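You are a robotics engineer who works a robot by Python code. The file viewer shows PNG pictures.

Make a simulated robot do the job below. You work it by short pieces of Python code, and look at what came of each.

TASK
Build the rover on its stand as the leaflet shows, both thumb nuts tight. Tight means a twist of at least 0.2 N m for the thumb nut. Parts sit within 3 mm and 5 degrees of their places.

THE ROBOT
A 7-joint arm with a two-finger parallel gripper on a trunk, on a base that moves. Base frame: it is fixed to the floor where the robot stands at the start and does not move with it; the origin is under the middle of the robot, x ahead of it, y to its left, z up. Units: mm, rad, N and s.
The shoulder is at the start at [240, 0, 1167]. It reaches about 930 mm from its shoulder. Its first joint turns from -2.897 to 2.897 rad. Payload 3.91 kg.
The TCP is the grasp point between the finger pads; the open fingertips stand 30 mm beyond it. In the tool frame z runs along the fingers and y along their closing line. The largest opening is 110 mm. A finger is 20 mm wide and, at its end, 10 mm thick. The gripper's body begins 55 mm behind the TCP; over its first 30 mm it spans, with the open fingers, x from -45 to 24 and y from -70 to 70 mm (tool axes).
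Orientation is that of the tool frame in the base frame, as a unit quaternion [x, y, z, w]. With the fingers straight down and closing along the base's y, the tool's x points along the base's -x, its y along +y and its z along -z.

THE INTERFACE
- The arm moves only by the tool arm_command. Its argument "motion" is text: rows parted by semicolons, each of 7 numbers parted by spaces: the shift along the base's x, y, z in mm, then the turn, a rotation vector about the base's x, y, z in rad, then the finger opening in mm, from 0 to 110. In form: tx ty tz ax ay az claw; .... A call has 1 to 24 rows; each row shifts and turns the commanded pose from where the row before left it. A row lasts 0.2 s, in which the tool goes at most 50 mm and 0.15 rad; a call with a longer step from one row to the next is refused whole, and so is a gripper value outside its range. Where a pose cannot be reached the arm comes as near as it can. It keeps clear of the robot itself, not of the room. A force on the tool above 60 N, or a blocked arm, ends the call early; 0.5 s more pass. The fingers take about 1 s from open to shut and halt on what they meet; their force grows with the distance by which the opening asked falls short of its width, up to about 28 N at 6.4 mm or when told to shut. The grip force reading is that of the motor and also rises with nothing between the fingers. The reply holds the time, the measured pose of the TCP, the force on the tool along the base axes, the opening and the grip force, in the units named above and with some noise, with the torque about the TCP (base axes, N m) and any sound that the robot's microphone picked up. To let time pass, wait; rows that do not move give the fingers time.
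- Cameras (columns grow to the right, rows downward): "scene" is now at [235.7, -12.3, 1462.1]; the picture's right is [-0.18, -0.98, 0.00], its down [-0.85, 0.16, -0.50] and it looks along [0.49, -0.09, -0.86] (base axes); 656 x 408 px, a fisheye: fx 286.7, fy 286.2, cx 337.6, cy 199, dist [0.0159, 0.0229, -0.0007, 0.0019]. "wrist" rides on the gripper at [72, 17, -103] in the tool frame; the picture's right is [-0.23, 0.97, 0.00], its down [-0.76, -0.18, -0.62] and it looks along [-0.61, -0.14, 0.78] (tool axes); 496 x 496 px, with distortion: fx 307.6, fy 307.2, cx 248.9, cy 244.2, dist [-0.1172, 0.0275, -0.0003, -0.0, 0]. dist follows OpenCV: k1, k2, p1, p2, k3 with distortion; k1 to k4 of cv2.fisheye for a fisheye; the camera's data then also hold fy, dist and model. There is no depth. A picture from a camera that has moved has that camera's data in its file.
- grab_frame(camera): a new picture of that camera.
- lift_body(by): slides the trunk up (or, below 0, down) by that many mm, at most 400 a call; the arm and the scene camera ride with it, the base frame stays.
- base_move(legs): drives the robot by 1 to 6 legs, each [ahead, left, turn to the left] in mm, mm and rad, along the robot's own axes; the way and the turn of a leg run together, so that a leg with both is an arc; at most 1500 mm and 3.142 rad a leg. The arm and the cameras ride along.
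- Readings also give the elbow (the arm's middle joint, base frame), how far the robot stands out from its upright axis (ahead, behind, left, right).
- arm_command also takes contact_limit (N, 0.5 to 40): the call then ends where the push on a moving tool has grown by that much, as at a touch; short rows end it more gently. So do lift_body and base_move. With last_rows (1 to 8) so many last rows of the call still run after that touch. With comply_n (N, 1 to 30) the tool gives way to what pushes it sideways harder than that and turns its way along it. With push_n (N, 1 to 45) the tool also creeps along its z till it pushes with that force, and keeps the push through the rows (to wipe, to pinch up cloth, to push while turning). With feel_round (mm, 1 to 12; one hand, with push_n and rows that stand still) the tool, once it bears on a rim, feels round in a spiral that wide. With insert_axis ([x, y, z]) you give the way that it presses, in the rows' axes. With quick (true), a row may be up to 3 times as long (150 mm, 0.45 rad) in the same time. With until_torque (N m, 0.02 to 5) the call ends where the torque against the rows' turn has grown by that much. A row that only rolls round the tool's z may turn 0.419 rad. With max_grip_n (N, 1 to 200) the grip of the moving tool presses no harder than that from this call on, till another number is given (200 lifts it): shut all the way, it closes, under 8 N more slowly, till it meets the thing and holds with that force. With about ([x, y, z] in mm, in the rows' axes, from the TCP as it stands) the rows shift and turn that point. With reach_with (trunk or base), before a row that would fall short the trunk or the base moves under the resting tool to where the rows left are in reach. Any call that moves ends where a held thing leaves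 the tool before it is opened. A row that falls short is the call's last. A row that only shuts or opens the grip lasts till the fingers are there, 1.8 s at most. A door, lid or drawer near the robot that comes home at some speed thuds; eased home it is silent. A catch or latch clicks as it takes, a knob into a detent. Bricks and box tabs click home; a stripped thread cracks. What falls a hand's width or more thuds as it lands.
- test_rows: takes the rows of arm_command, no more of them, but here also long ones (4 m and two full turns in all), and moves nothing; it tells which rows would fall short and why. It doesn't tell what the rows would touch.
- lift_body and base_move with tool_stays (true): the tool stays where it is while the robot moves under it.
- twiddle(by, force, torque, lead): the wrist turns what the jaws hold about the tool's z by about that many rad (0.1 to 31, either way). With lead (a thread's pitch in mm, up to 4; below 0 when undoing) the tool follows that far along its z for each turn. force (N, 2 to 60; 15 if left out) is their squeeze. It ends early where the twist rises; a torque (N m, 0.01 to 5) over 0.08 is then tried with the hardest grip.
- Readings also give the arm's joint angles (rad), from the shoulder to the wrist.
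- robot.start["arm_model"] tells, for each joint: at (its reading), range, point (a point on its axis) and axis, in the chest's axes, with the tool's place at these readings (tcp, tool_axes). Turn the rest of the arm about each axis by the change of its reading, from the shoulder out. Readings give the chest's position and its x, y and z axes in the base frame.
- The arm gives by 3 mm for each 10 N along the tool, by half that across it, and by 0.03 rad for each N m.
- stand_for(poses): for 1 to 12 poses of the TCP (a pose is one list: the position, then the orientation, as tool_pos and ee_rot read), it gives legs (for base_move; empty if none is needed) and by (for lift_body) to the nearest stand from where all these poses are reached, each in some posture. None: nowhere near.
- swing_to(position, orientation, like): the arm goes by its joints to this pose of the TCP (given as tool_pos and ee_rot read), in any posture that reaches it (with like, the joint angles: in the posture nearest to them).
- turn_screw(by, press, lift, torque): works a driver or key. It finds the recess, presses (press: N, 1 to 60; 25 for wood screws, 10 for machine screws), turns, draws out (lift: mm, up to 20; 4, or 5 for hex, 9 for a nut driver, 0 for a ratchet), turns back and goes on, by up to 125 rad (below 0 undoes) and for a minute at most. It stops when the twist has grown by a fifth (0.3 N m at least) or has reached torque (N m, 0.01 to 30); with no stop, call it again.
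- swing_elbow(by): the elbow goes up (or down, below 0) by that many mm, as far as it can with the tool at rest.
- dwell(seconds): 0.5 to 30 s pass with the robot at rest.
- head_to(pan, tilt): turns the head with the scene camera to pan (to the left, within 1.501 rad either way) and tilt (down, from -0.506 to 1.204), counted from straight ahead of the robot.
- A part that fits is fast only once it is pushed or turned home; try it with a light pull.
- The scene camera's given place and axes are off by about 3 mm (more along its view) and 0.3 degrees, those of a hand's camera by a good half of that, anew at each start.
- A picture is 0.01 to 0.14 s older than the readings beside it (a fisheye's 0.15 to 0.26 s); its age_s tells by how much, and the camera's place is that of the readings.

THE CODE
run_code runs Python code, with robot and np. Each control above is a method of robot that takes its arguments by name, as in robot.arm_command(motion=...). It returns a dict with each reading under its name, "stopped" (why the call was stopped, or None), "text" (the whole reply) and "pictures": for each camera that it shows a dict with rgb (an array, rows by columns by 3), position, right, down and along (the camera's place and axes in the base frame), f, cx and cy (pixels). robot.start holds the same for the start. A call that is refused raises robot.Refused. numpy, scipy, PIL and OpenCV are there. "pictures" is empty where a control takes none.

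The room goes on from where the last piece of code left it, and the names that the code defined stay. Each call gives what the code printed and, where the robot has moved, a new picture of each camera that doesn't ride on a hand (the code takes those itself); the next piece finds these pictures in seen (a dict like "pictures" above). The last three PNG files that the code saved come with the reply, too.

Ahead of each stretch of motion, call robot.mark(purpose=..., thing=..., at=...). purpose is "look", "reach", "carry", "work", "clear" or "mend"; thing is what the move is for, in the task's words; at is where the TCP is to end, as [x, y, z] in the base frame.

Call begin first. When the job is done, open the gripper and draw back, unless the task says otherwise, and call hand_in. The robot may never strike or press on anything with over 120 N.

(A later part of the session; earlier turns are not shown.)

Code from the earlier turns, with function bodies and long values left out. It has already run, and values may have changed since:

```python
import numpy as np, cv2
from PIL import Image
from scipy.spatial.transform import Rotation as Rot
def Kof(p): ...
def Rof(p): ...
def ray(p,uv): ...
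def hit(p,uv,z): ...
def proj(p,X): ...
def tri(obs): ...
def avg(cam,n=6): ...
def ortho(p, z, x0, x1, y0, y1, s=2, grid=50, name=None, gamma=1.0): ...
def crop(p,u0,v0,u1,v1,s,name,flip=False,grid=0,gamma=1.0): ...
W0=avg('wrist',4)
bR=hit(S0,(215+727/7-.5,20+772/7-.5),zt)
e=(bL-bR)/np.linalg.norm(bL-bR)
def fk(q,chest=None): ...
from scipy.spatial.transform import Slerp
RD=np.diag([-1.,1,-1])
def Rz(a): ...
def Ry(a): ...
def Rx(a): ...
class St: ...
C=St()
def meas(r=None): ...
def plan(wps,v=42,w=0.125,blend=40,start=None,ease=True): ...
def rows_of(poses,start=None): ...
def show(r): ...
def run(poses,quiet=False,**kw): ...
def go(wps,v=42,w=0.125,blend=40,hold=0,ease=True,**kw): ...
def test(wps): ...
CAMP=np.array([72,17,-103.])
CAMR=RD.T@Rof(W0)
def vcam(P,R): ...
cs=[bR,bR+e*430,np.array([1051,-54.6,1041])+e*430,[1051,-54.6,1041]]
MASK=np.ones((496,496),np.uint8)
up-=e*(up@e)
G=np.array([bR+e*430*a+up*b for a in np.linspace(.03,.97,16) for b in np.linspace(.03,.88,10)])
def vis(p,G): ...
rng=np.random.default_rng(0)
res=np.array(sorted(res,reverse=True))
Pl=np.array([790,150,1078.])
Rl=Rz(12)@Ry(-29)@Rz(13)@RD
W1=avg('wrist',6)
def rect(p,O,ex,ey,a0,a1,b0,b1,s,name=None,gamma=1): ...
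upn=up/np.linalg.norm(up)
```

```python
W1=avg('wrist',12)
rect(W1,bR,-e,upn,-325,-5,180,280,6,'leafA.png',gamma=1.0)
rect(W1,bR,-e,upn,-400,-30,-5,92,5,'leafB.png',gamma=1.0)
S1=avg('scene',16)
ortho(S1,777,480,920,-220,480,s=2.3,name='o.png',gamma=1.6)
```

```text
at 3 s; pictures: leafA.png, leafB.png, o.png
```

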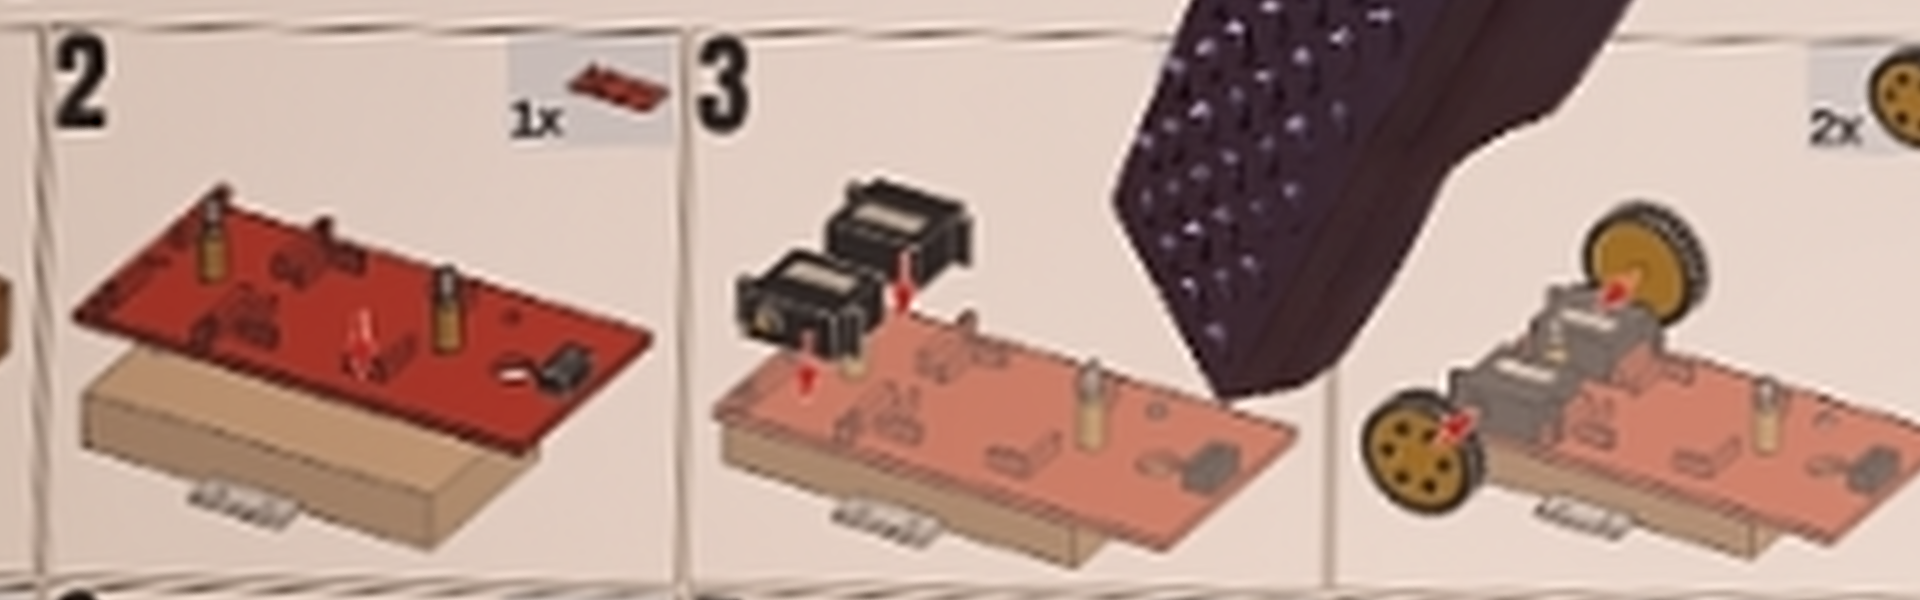

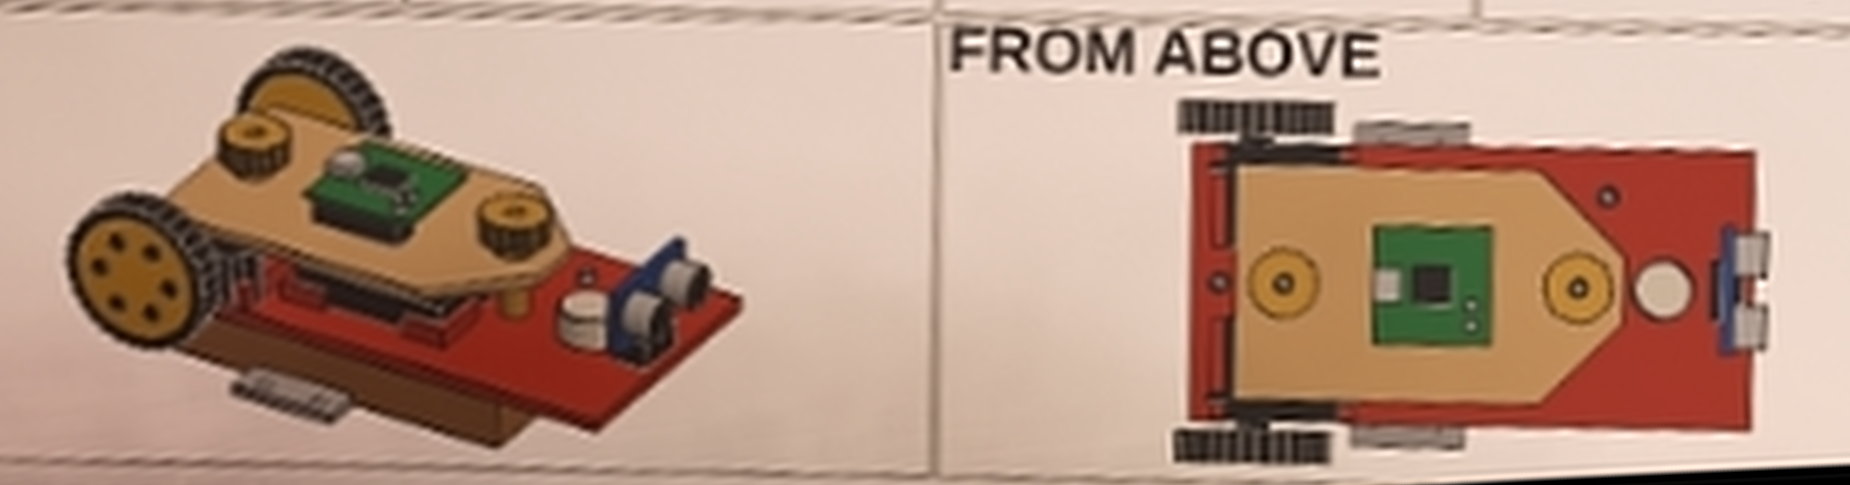

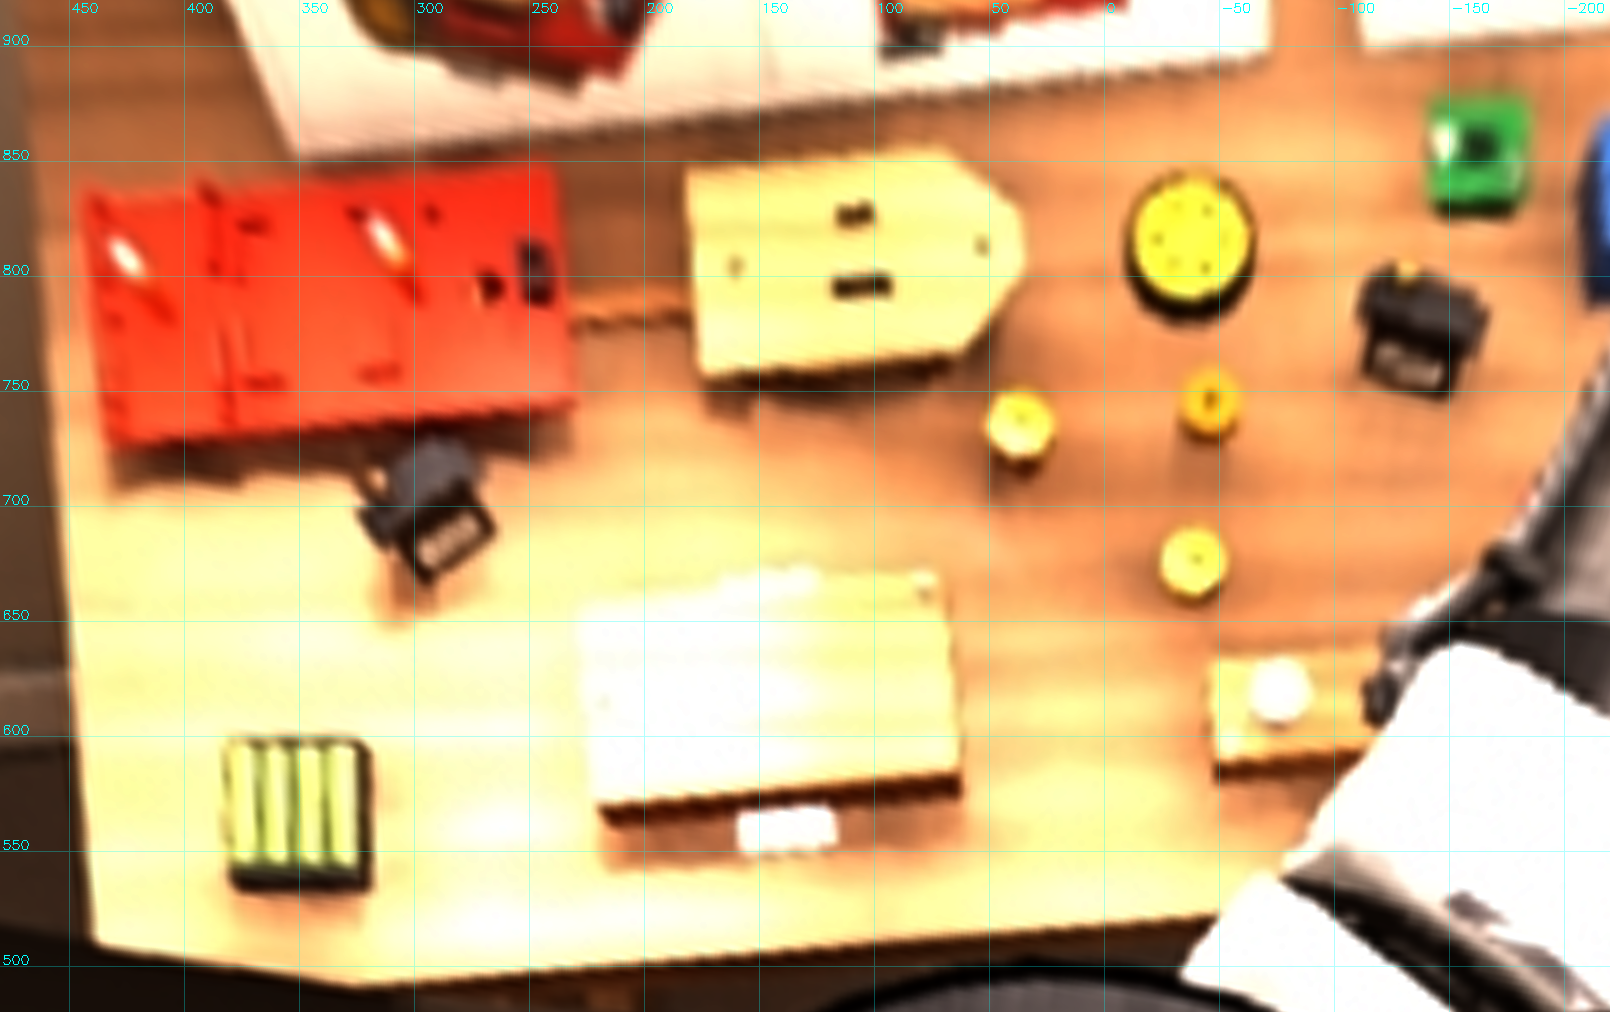

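```python
ps=[robot.grab_frame(camera='wrist') for i in range(4)]
print(ps[0]['text'],ps[0]['taken'])
for q in ps: 
    p=q['pictures']['wrist'];print(p['position'],p['along']*100,p['right']*100)
P,R=meas();print(R.T@(W1['position']-P),(R.T@Rof(W1)).T*100,CAMR.T*100,sep='\n')
def sim(P,R,srcs,z,name):
    p=vcam(P,R);U,V=np.meshgrid(np.arange(496),np.arange(496));X=hit(p,np.c_[U.ravel(),V.ravel()],z)
    u=proj(srcs,X).astype(np.float32);im=cv2.remap(srcs['rgb'],u[:,0].reshape(496,496),u[:,1].reshape(496,496),cv2.INTER_LINEAR)
    im=(im*(.3+.7*MASK[...,None])).astype(np.uint8)
    if name: Image.fromarray(im).save(name)
    return im
ims=[sim(P,R,S1,795,None) for P,R in [([615,190,925],Rz(5)@RD),([640,200,930],Rz(5)@Ry(15)@RD),([700,230,950],Rz(5)@Ry(25)@RD)]]
Image.fromarray(np.hstack(ims)).save('sim.png')
rect(W1,bR,-e,upn,-430,0,85,185,4.4,'leafA.png',gamma=1.0)
```

```text
taken 
[ 679.6  126.6 1133.9] [ 90.42  19.16 -38.19] [-20.87  97.8   -0.36]
[ 679.6  126.6 1133.9] [ 90.42  19.16 -38.19] [-20.87  97.8   -0.36]
[ 679.6  126.6 1133.9] [ 90.42  19.16 -38.19] [-20.87  97.8   -0.36]
[ 679.6  126.6 1133.9] [ 90.42  19.16 -38.19] [-20.87  97.8   -0.36]
[  71.99   16.03 -104.14]
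[[-22.49  97.44  -0.25]
 [-76.13 -17.72 -62.37]
 [-60.82 -13.83  78.17]]
[[-22.72  97.38  -0.1 ]
 [-76.06 -17.82 -62.43]
 [-60.82 -14.1   78.12]]
at 3 s; pictures: sim.png, leafA.png
```

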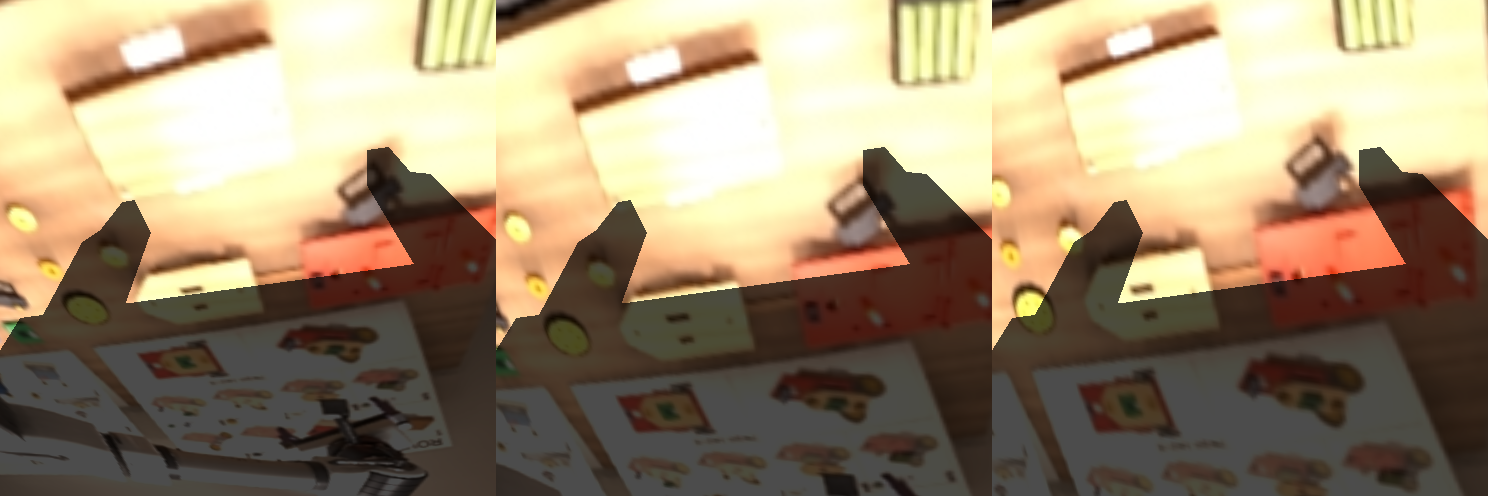

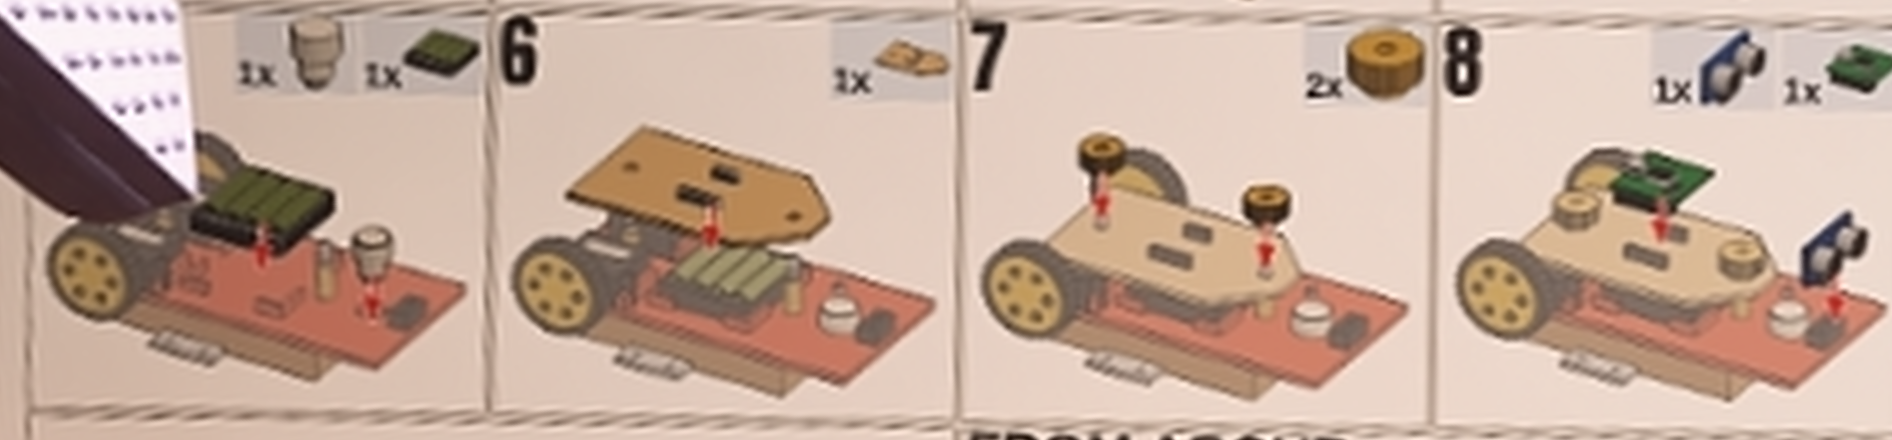

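```python
CAMP=np.array([72,16.5,-104.])
p=vcam([0,0,0],np.eye(3))
print(proj(p,[[10,-55,30],[-10,-55,30],[10,55,30],[-10,55,30]]))
cand=[([620,165,915],Rz(-85)@RD),([620,150,915],Rz(-85)@Ry(10)@RD),([775,350,925],Rz(-85)@RD)]
Image.fromarray(np.hstack([sim(P,R,S1,798,None) for P,R in cand])).save('sim.png')
test([cand[0],cand[2],([780,340,815],Rz(-85)@RD),([620,130,830],Rz(-85)@RD)])
crop(W0,100,130,400,260,5,'c.png',grid=10)
```

```text
[[138.57 197.17]
 [154.45 228.43]
 [361.38 149.5 ]
 [362.11 187.34]]
every row is in reach
at 3 s; pictures: scene, sim.png, c.png
```

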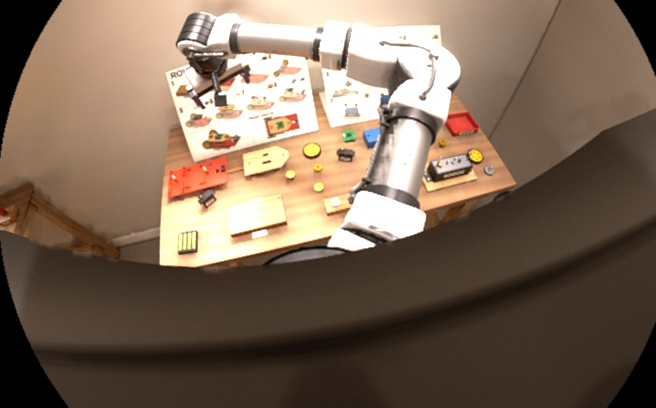

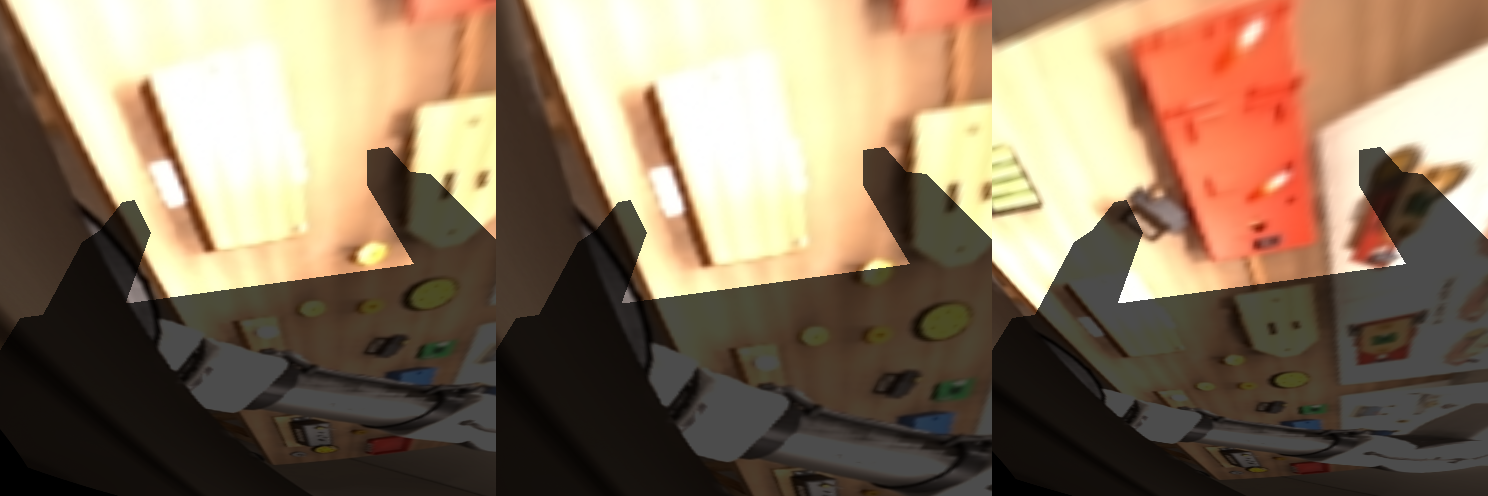

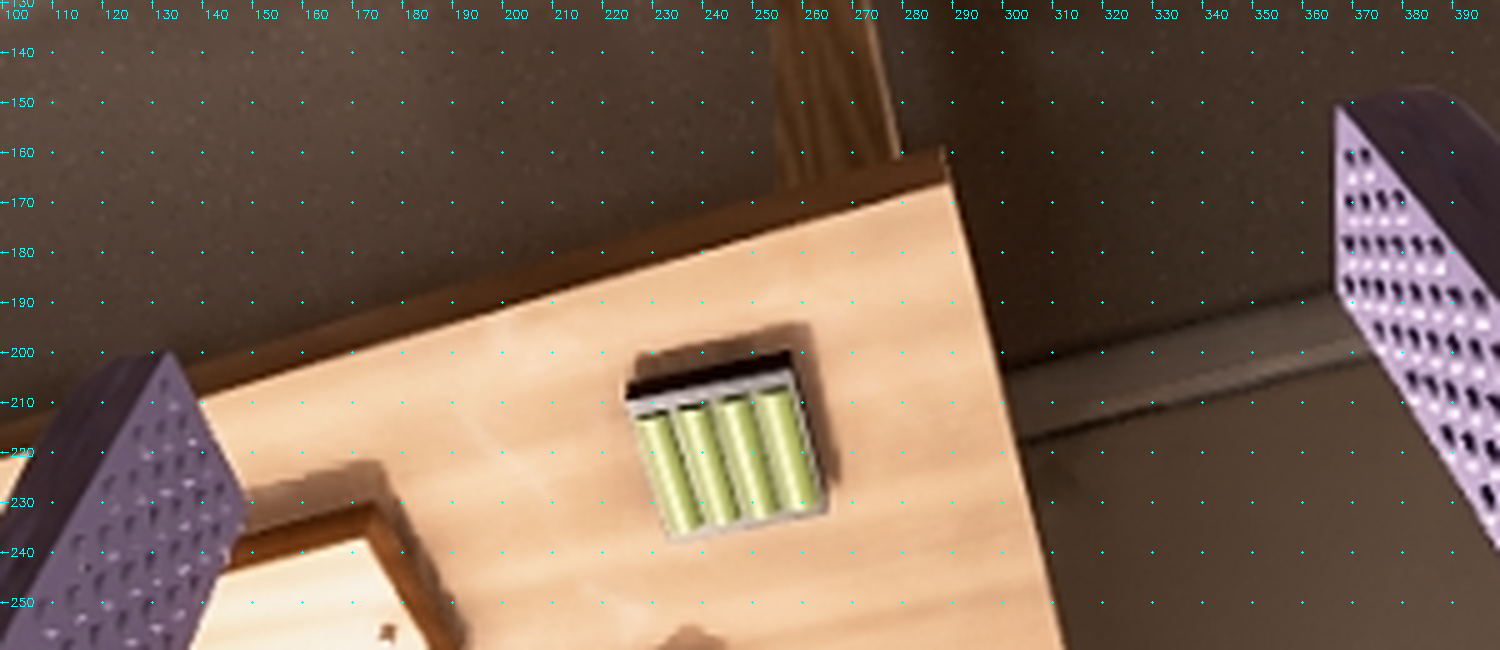

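```python
LOG=[]
def wshot(n=4):
    p=avg('wrist',n);P,R=meas();p['P']=P;p['R']=R;p['Pc']=C.P.copy();p['Rc']=C.R.copy();p['w']=C.last['width'];LOG.append(p)
    print('cam in tool',R.T@(p['position']-P),'cam-based tcp err',p['position']-C.R@CAMP-C.P)
    return p
YW=-85
robot.mark(purpose='look',thing='pins of the stand',at=[625,160,912])
r=go([([625,160,912],Rz(YW)@RD)],w=0.14)
W2=wshot()
crop(W2,0,0,496,330,3,'w.png',grid=20)
ortho(W2,802,540,720,30,260,s=6,grid=10,name='o.png')
```

```text
t 7.0 P [625.9 160.7 912.2] err [0.9 0.7 0.2] rot err [ 0.08  0.08 -0.22] F [0.1, 0.5, 0.0] T [-0.01, -0.03, -0.01] w 110.0 g 0.1 
  q [0.663, 1.316, -1.56, 2.094, -1.787, 1.707, -0.241] elbow [536.6, -189.2, 1076.8] chest z 1166.1 stopped None
   ["joints allow a turn about the tool's z of: [3.316, -2.793]"]
cam in tool [  73.39   16.83 -102.91] cam-based tcp err [ 1.54  1.94 -0.8 ]
at 7 s; pictures: scene, w.png, o.png
```

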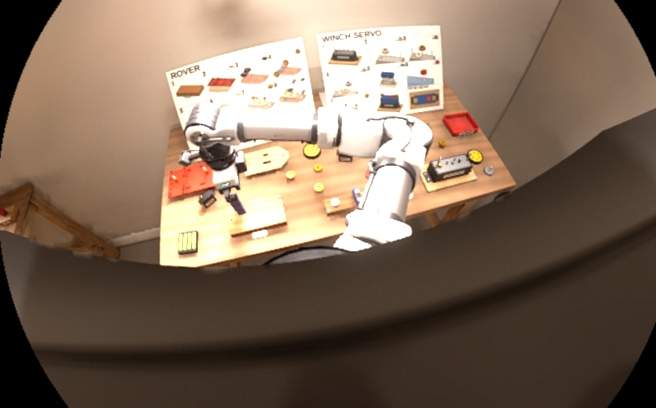

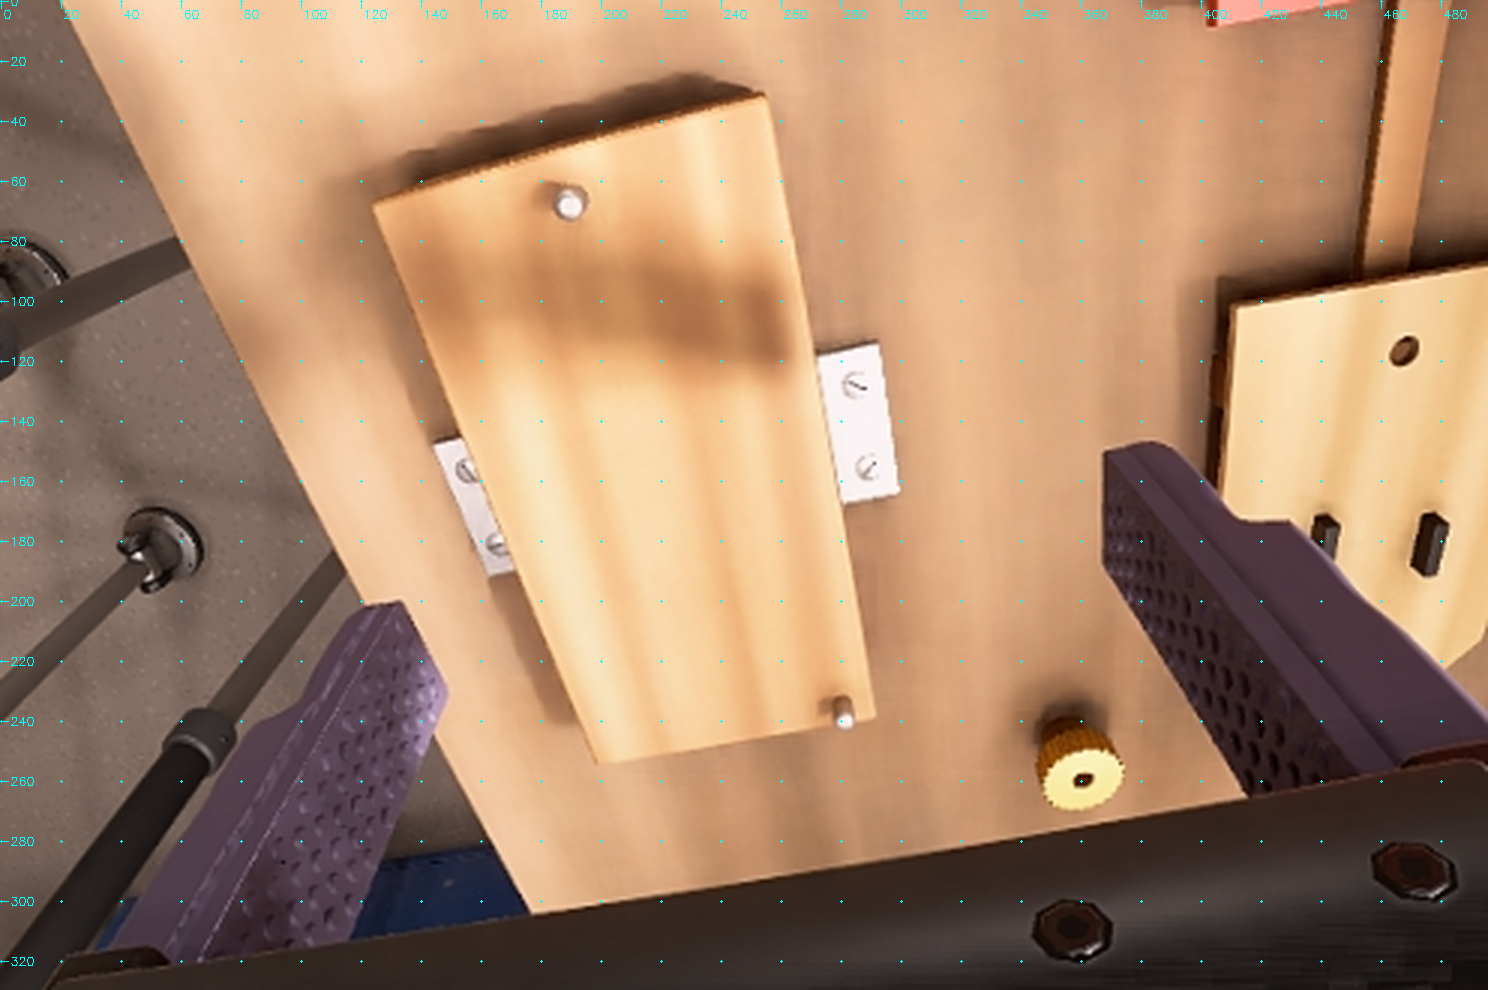

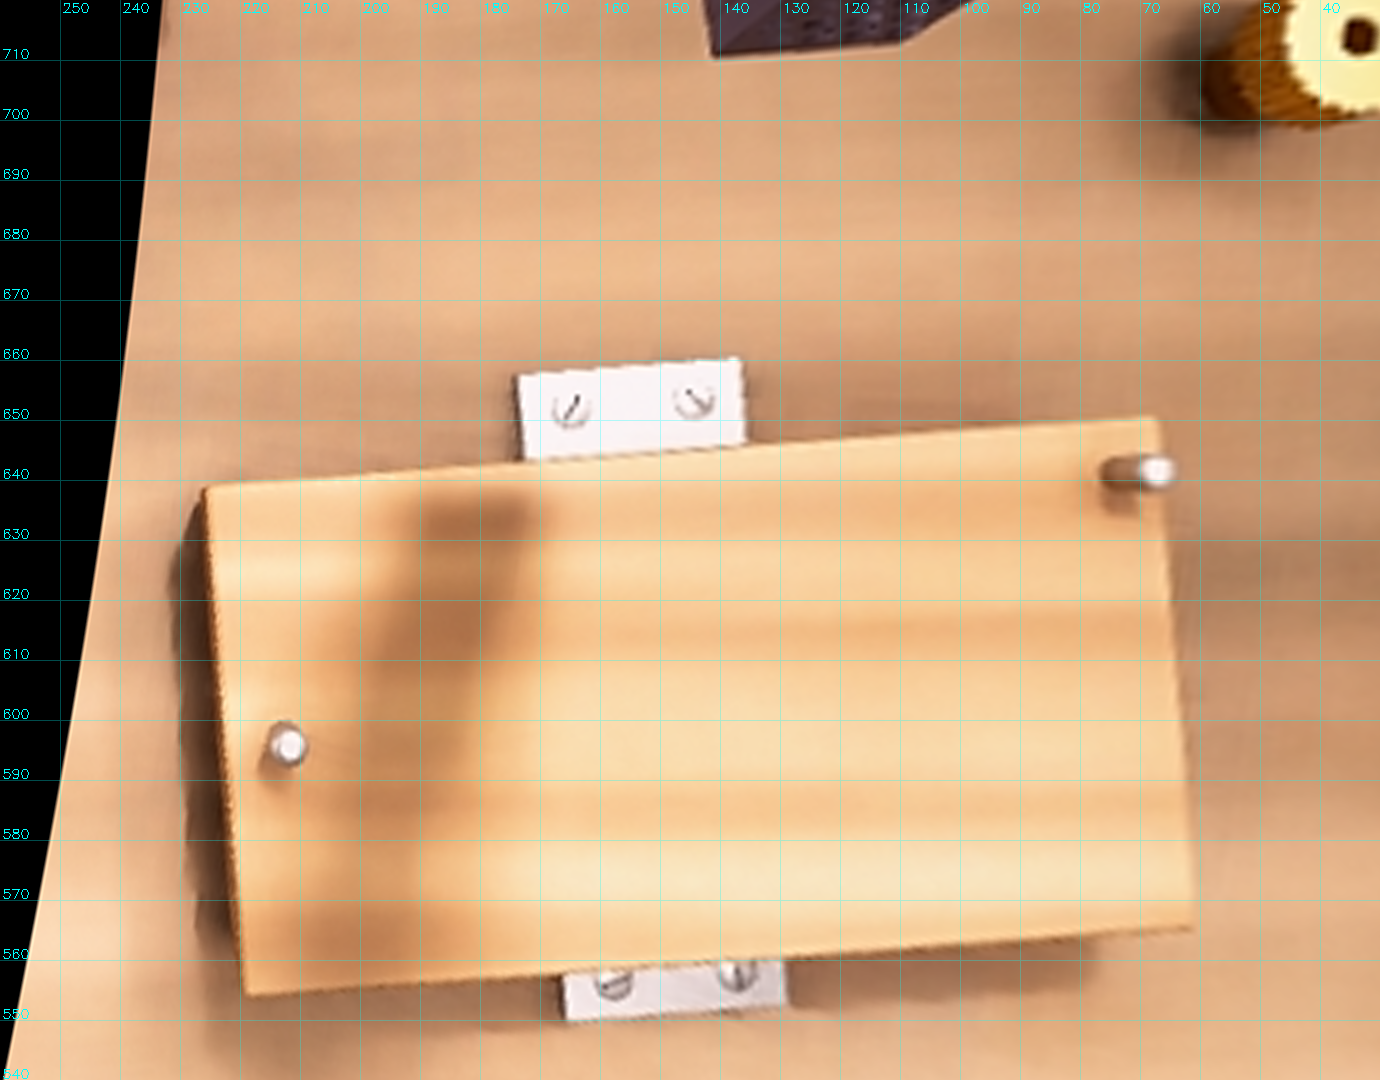

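```python
print(tri([(W0,(173.1,236.9)),(W2,(123.9,68.8))]))
print(tri([(W0,(177.2,245.7)),(W2,(189.4,67.8))]))
for i in range(3):
    r=robot.dwell(seconds=0.5);p=robot.grab_frame(camera='wrist')['pictures']['wrist'];P,R=meas(r)
    Pf,Rf,_,_=fk(r['joint angles'],np.array(r['chest position']))
    print(P,np.degrees(Rot.from_matrix(R@C.R.T).as_rotvec()),'cam',p['position'],np.degrees(Rot.from_matrix(Rof(p)@CAMR.T@C.R.T).as_rotvec()),'fk',Pf,np.degrees(Rot.from_matrix(Rf@C.R.T).as_rotvec()),r['joint angles'],r['chest position'],r['robot x, y, heading'],r['ee_rot'],r['contact_force'])
print(W2['position'])
```

```text
(array([555.24, 217.55, 806.06]), [1.49, 1.49])
(array([591.45, 207.88, 784.65]), [2.29, 2.29])
[626.  160.8 912.5] [0.08 0.08 0.11] cam [ 636.7  235.3 1015.5] [0.03 0.08 0.15] fk [626.1  160.88 911.82] [-0.02  0.14  0.07] [0.663, 1.316, -1.56, 2.094, -1.785, 1.707, -0.244] [140.7, -0.4, 1166.1] [0.7, -0.6, 0.002] [0.675, 0.738, 0.0, -0.001] [-0.1, -0.3, 0.5]
[626.1 160.8 912.6] [0.08 0.08 0.11] cam [ 636.6  235.3 1015.5] [0.03 0.07 0.17] fk [626.1  160.88 911.82] [-0.02  0.14  0.07] [0.663, 1.316, -1.56, 2.094, -1.785, 1.707, -0.244] [140.7, -0.4, 1166.1] [0.7, -0.6, 0.002] [0.675, 0.738, 0.0, -0.001] [-0.4, -0.6, -0.7]
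[626.  160.9 912.6] [0.08 0.08 0.11] cam [ 636.6  235.3 1015.5] [0.03 0.07 0.18] fk [626.1  160.88 911.82] [-0.02  0.14  0.07] [0.663, 1.316, -1.56, 2.094, -1.785, 1.707, -0.244] [140.7, -0.4, 1166.1] [0.7, -0.6, 0.002] [0.675, 0.738, 0.0, -0.001] [0.0, -1.1, -0.2]
[ 636.7  235.1 1015.2]
at 9 s; pictures: scene
```

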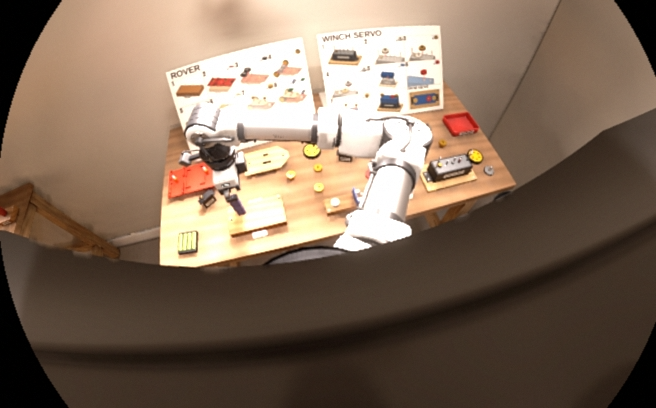

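```python
robot.mark(purpose='reach',thing='chassis',at=[772,345,925])
r=go([([772,348,925],Rz(YW)@RD)],hold=1)
W3=wshot()
crop(W3,0,0,496,330,3,'w.png',grid=20)
ortho(W3,795,650,860,190,450,s=6,grid=10,name='o.png')
```

```text
t 10.6 P [771.8 348.4 924.5] err [-0.2  0.4 -0.5] rot err [-0.08  0.08  0.11] F [-0.3, 0.5, -0.3] T [-0.02, -0.03, 0.01] w 110.0 g 0.1 
  q [0.005, 1.414, -1.449, 1.178, -1.761, 1.625, -0.501] elbow [596.9, 30.7, 1116.2] chest z 1169.4 stopped None
   ["joints allow a turn about the tool's z of: [3.491, -2.443]"]
cam in tool [  71.94   17.83 -104.22] cam-based tcp err [ 1.14  0.64 -0.4 ]
at 11 s; pictures: scene, w.png, o.png
```

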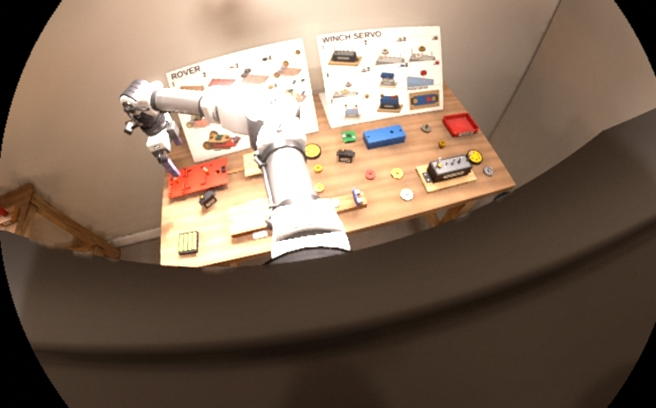

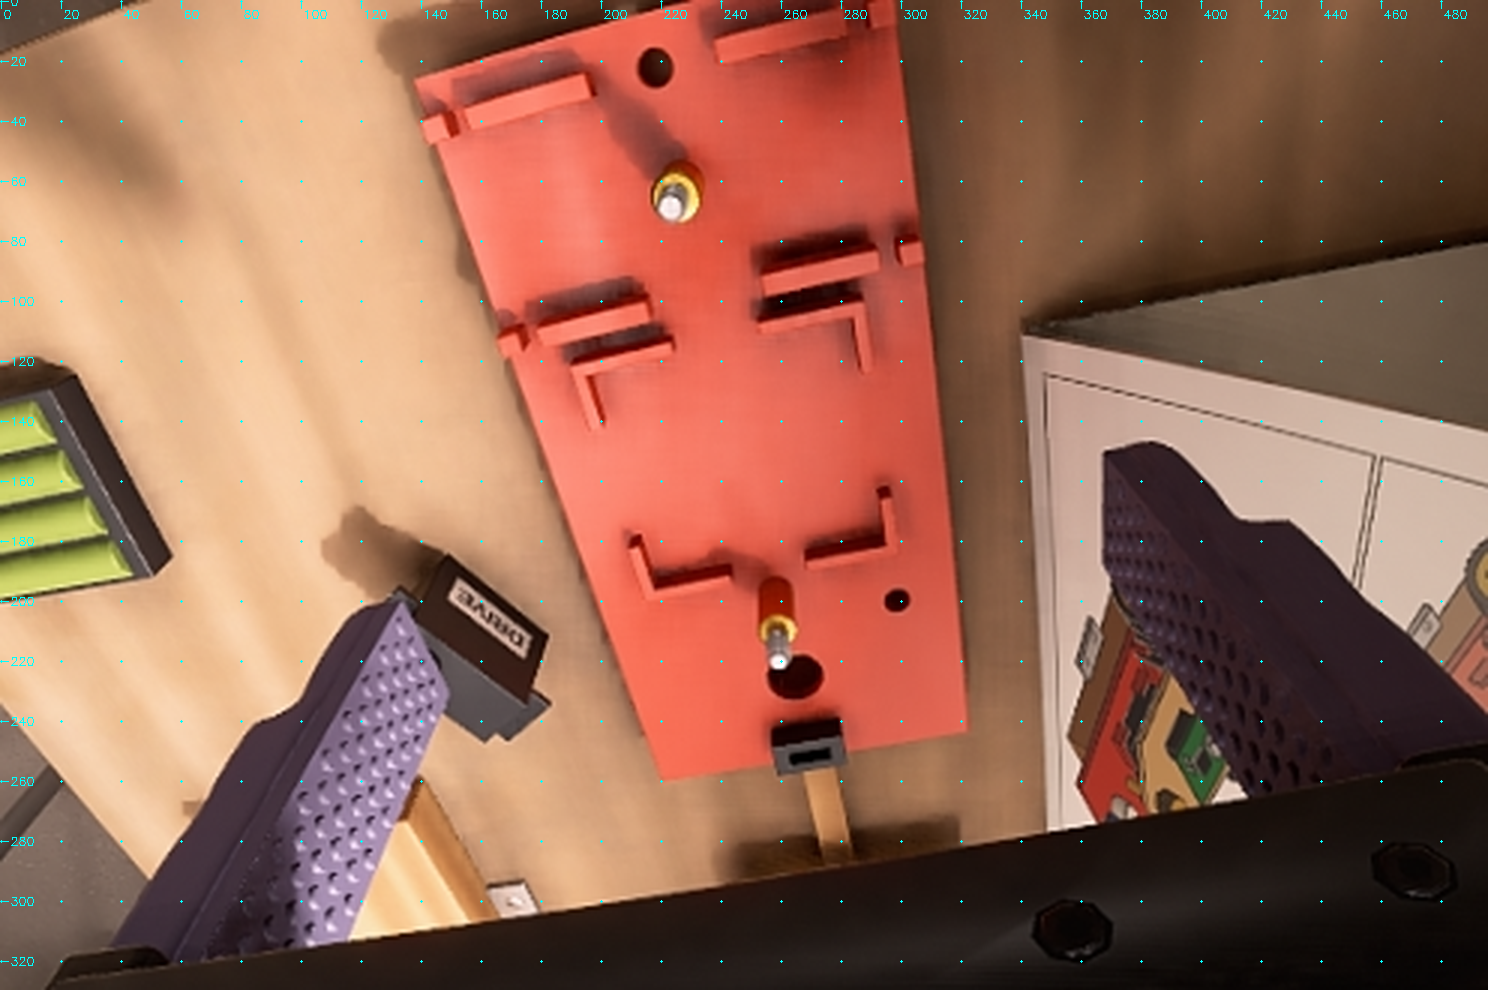

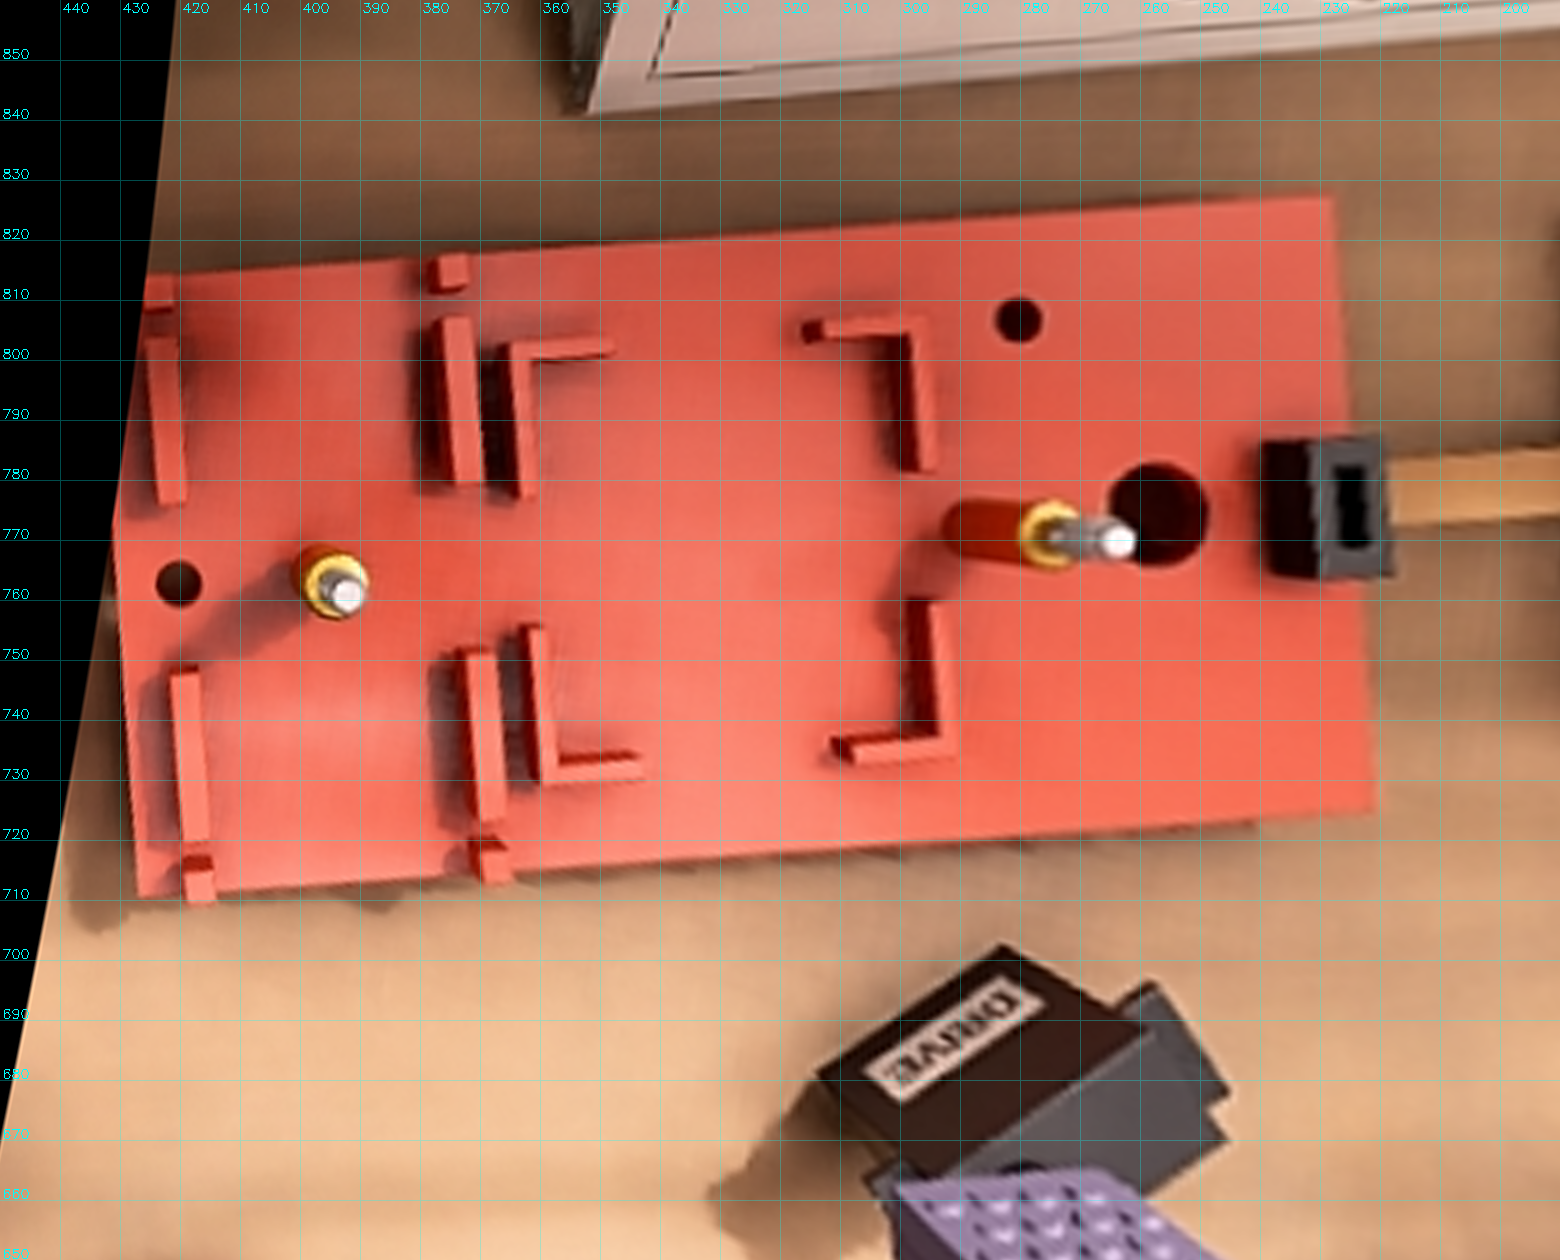

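```python
from scipy.ndimage import map_coordinates, gaussian_filter
from scipy.optimize import least_squares
def edgepts(p,a,b,half=3,n=25,t0=.1,t1=.9):
    # points of strongest colour change near the (undistorted-straight) line a-b
    a3,b3=ray(p,[a,b]);im=p['rgb'].astype(float);out=[]
    for t in np.linspace(t0,t1,n):
        c=proj(p,p['position']+100*(a3*(1-t)+b3*t));c2=proj(p,p['position']+100*(a3*(1-t-.01)+b3*(t+.01)));d=(c2-c)/np.linalg.norm(c2-c);nn=np.array([-d[1],d[0]])
        s=np.arange(-half-1,half+1.01,.25);pr=0
        for o in (-1,0,1):
            q=c+o*d+s[:,None]*nn;pr=pr+np.array([map_coordinates(im[...,k],[q[:,1],q[:,0]],order=1,mode='nearest') for k in range(3)])
        g=np.linalg.norm(pr[:,4:]-pr[:,:-4],axis=0);ss=s[2:-2];i=np.argmax(g);m=(abs(ss-ss[i])<=1)&(g>.5*g[i]);wt=g[m]-.5*g[i]
        out.append(c+nn*(ss[m]@wt/wt.sum()))
    return np.array(out)
def lineN(p,a,b,**k):
    d=ray(p,edgepts(p,a,b,**k));w=np.ones(len(d))
    for it in range(6):
        N=np.linalg.svd(d*w[:,None])[2][-1];res=d@N*p['f'];w=1/np.sqrt(1+(res/.3)**2)
    return N
def corner(p,N1,N2):
    d=np.cross(N1,N2);d*=np.sign(d@p['along']);return proj(p,p['position']+100*d/np.linalg.norm(d))
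def quad(p,cs,rng=None,**k):
    Ns=[lineN(p,cs[i],cs[(i+1)%4],**({**k,'t0':rng[i][0],'t1':rng[i][1]} if rng else k)) for i in range(4)]
    return np.array([corner(p,Ns[i-1],Ns[i]) for i in range(4)])
def desc(X):
    for i in range(len(X)):
        d=X[(i+1)%len(X)]-X[i];print(X[i],'len %.1f'%np.linalg.norm(d),'dir %.2f'%np.degrees(np.arctan2(d[1],d[0])))
def circ(p,uv,z,r,dr=2,n=36,ang=(0,360)):
    c=hit(p,uv,z) if len(uv)==2 else np.array(uv,float);im=p['rgb'].astype(float)
    for it in range(2):
        pts=[]
        for a in np.radians(np.linspace(ang[0],ang[1],n,endpoint=False)):
            s=np.arange(r-dr,r+dr+.01,.1);X=c+s[:,None]*[np.cos(a),np.sin(a),0];q=proj(p,X)
            pr=np.array([map_coordinates(im[...,k],[q[:,1],q[:,0]],order=1,mode='nearest') for k in range(3)])
            g=np.linalg.norm(pr[:,6:]-pr[:,:-6],axis=0);i=np.argmax(g);ss=s[3:-3];m=(abs(ss-ss[i])<=.7)&(g>=.6*g[i]);wt=g[m]-.6*g[i]+1e-9
            pts.append(c[:2]+(ss[m]@wt/wt.sum())*np.array([np.cos(a),np.sin(a)]))
        pts=np.array(pts);f=least_squares(lambda x:np.linalg.norm(pts-x[:2],axis=1)-x[2],[c[0],c[1],r],loss='soft_l1',f_scale=.2);c=np.array([f.x[0],f.x[1],z]);r=f.x[2]
    return c,round(2*r,2)
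stq=quad(W2,[(124,68.7),(254.5,30.5),(291,238.5),(199,254)],half=2);print(stq)
chq=quad(W3,[(138,26),(298.5,-17),(322,243.5),(220.5,260)],rng=[(.05,.5),(.42,.95),(.05,.35),(.05,.55)],half=2);print(chq)
print(tri([(W2,(402,8.7)),(W3,chq[3])]))
print('stand corner',tri([(W2,stq[1]),(W3,(139.3,258.3))]),tri([(W2,stq[0]),(W0,(173.1,236.9))]))
print('plate corner',tri([(W2,(292.5,113.7)),(W3,(175,293))]))
for z in (802,805): desc(hit(W2,stq,z))
for z in (795,800): 
    desc(hit(W3,chq,z));print(circ(W3,(218,22),z,3.8),circ(W3,(298.6,199.7),z,3.8),circ(W3,(264.7,225),z,8.3))
crop(W2,170,45,210,85,16,'a.png',grid=5);crop(W2,262,215,302,255,16,'b.png',grid=5)
Image.fromarray(np.hstack([np.array(Image.open(n)) for n in ('a.png','b.png')])).save('c.png')
crop(W2,385,0,496,60,10,'a.png',grid=5);crop(W3,110,240,200,320,10,'b.png',grid=5)
```

```text
[[123.4   67.72]
 [255.    30.96]
 [291.76 238.62]
 [198.77 254.74]]
[[137.6   26.04]
 [295.28 -16.43]
 [322.34 243.26]
 [220.48 260.37]]
(array([726.3 , 227.46, 802.51]), [0.9, 0.9])
stand corner (array([638.13, 226.18, 785.85]), [1.34, 1.34]) (array([555.12, 217.97, 806.33]), [1.78, 1.78])
plate corner (array([659.32, 169.19, 785.6 ]), [0.1, 0.1])
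[554.2 219.3 802. ] len 85.1 dir 4.53
[639.   226.02 802.  ] len 159.0 dir -85.77
[650.73  67.44 802.  ] len 85.5 dir -175.49
[565.49  60.72 802.  ] len 159.0 dir 94.07
[555.36 219.52 805.  ] len 83.9 dir 4.53
[638.96 226.15 805.  ] len 156.8 dir -85.77
[650.54  69.8  805.  ] len 84.3 dir -175.49
[566.5   63.17 805.  ] len 156.7 dir 94.07
[710.66 427.01 795.  ] len 102.9 dir 4.08
[813.29 434.34 795.  ] len 206.7 dir -86.00
[827.72 228.12 795.  ] len 103.0 dir -175.59
[725.01 220.19 795.  ] len 207.3 dir 93.97
(array([762.75, 420.24, 795.  ]), np.float64(7.65)) (array([806.64, 280.25, 795.  ]), np.float64(7.58)) (array([774.16, 257.35, 795.  ]), np.float64(17.44))
[712.22 426.9  800.  ] len 100.7 dir 4.08
[812.65 434.07 800.  ] len 202.3 dir -86.00
[826.77 232.26 800.  ] len 100.8 dir -175.59
[726.26 224.51 800.  ] len 202.9 dir 93.97
(array([763.18, 420.28, 800.  ]), np.float64(7.49)) (array([806.15, 283.28, 800.  ]), np.float64(7.42)) (array([774.35, 260.86, 800.  ]), np.float64(17.07))
at 11 s; pictures: c.png, a.png, b.png
```

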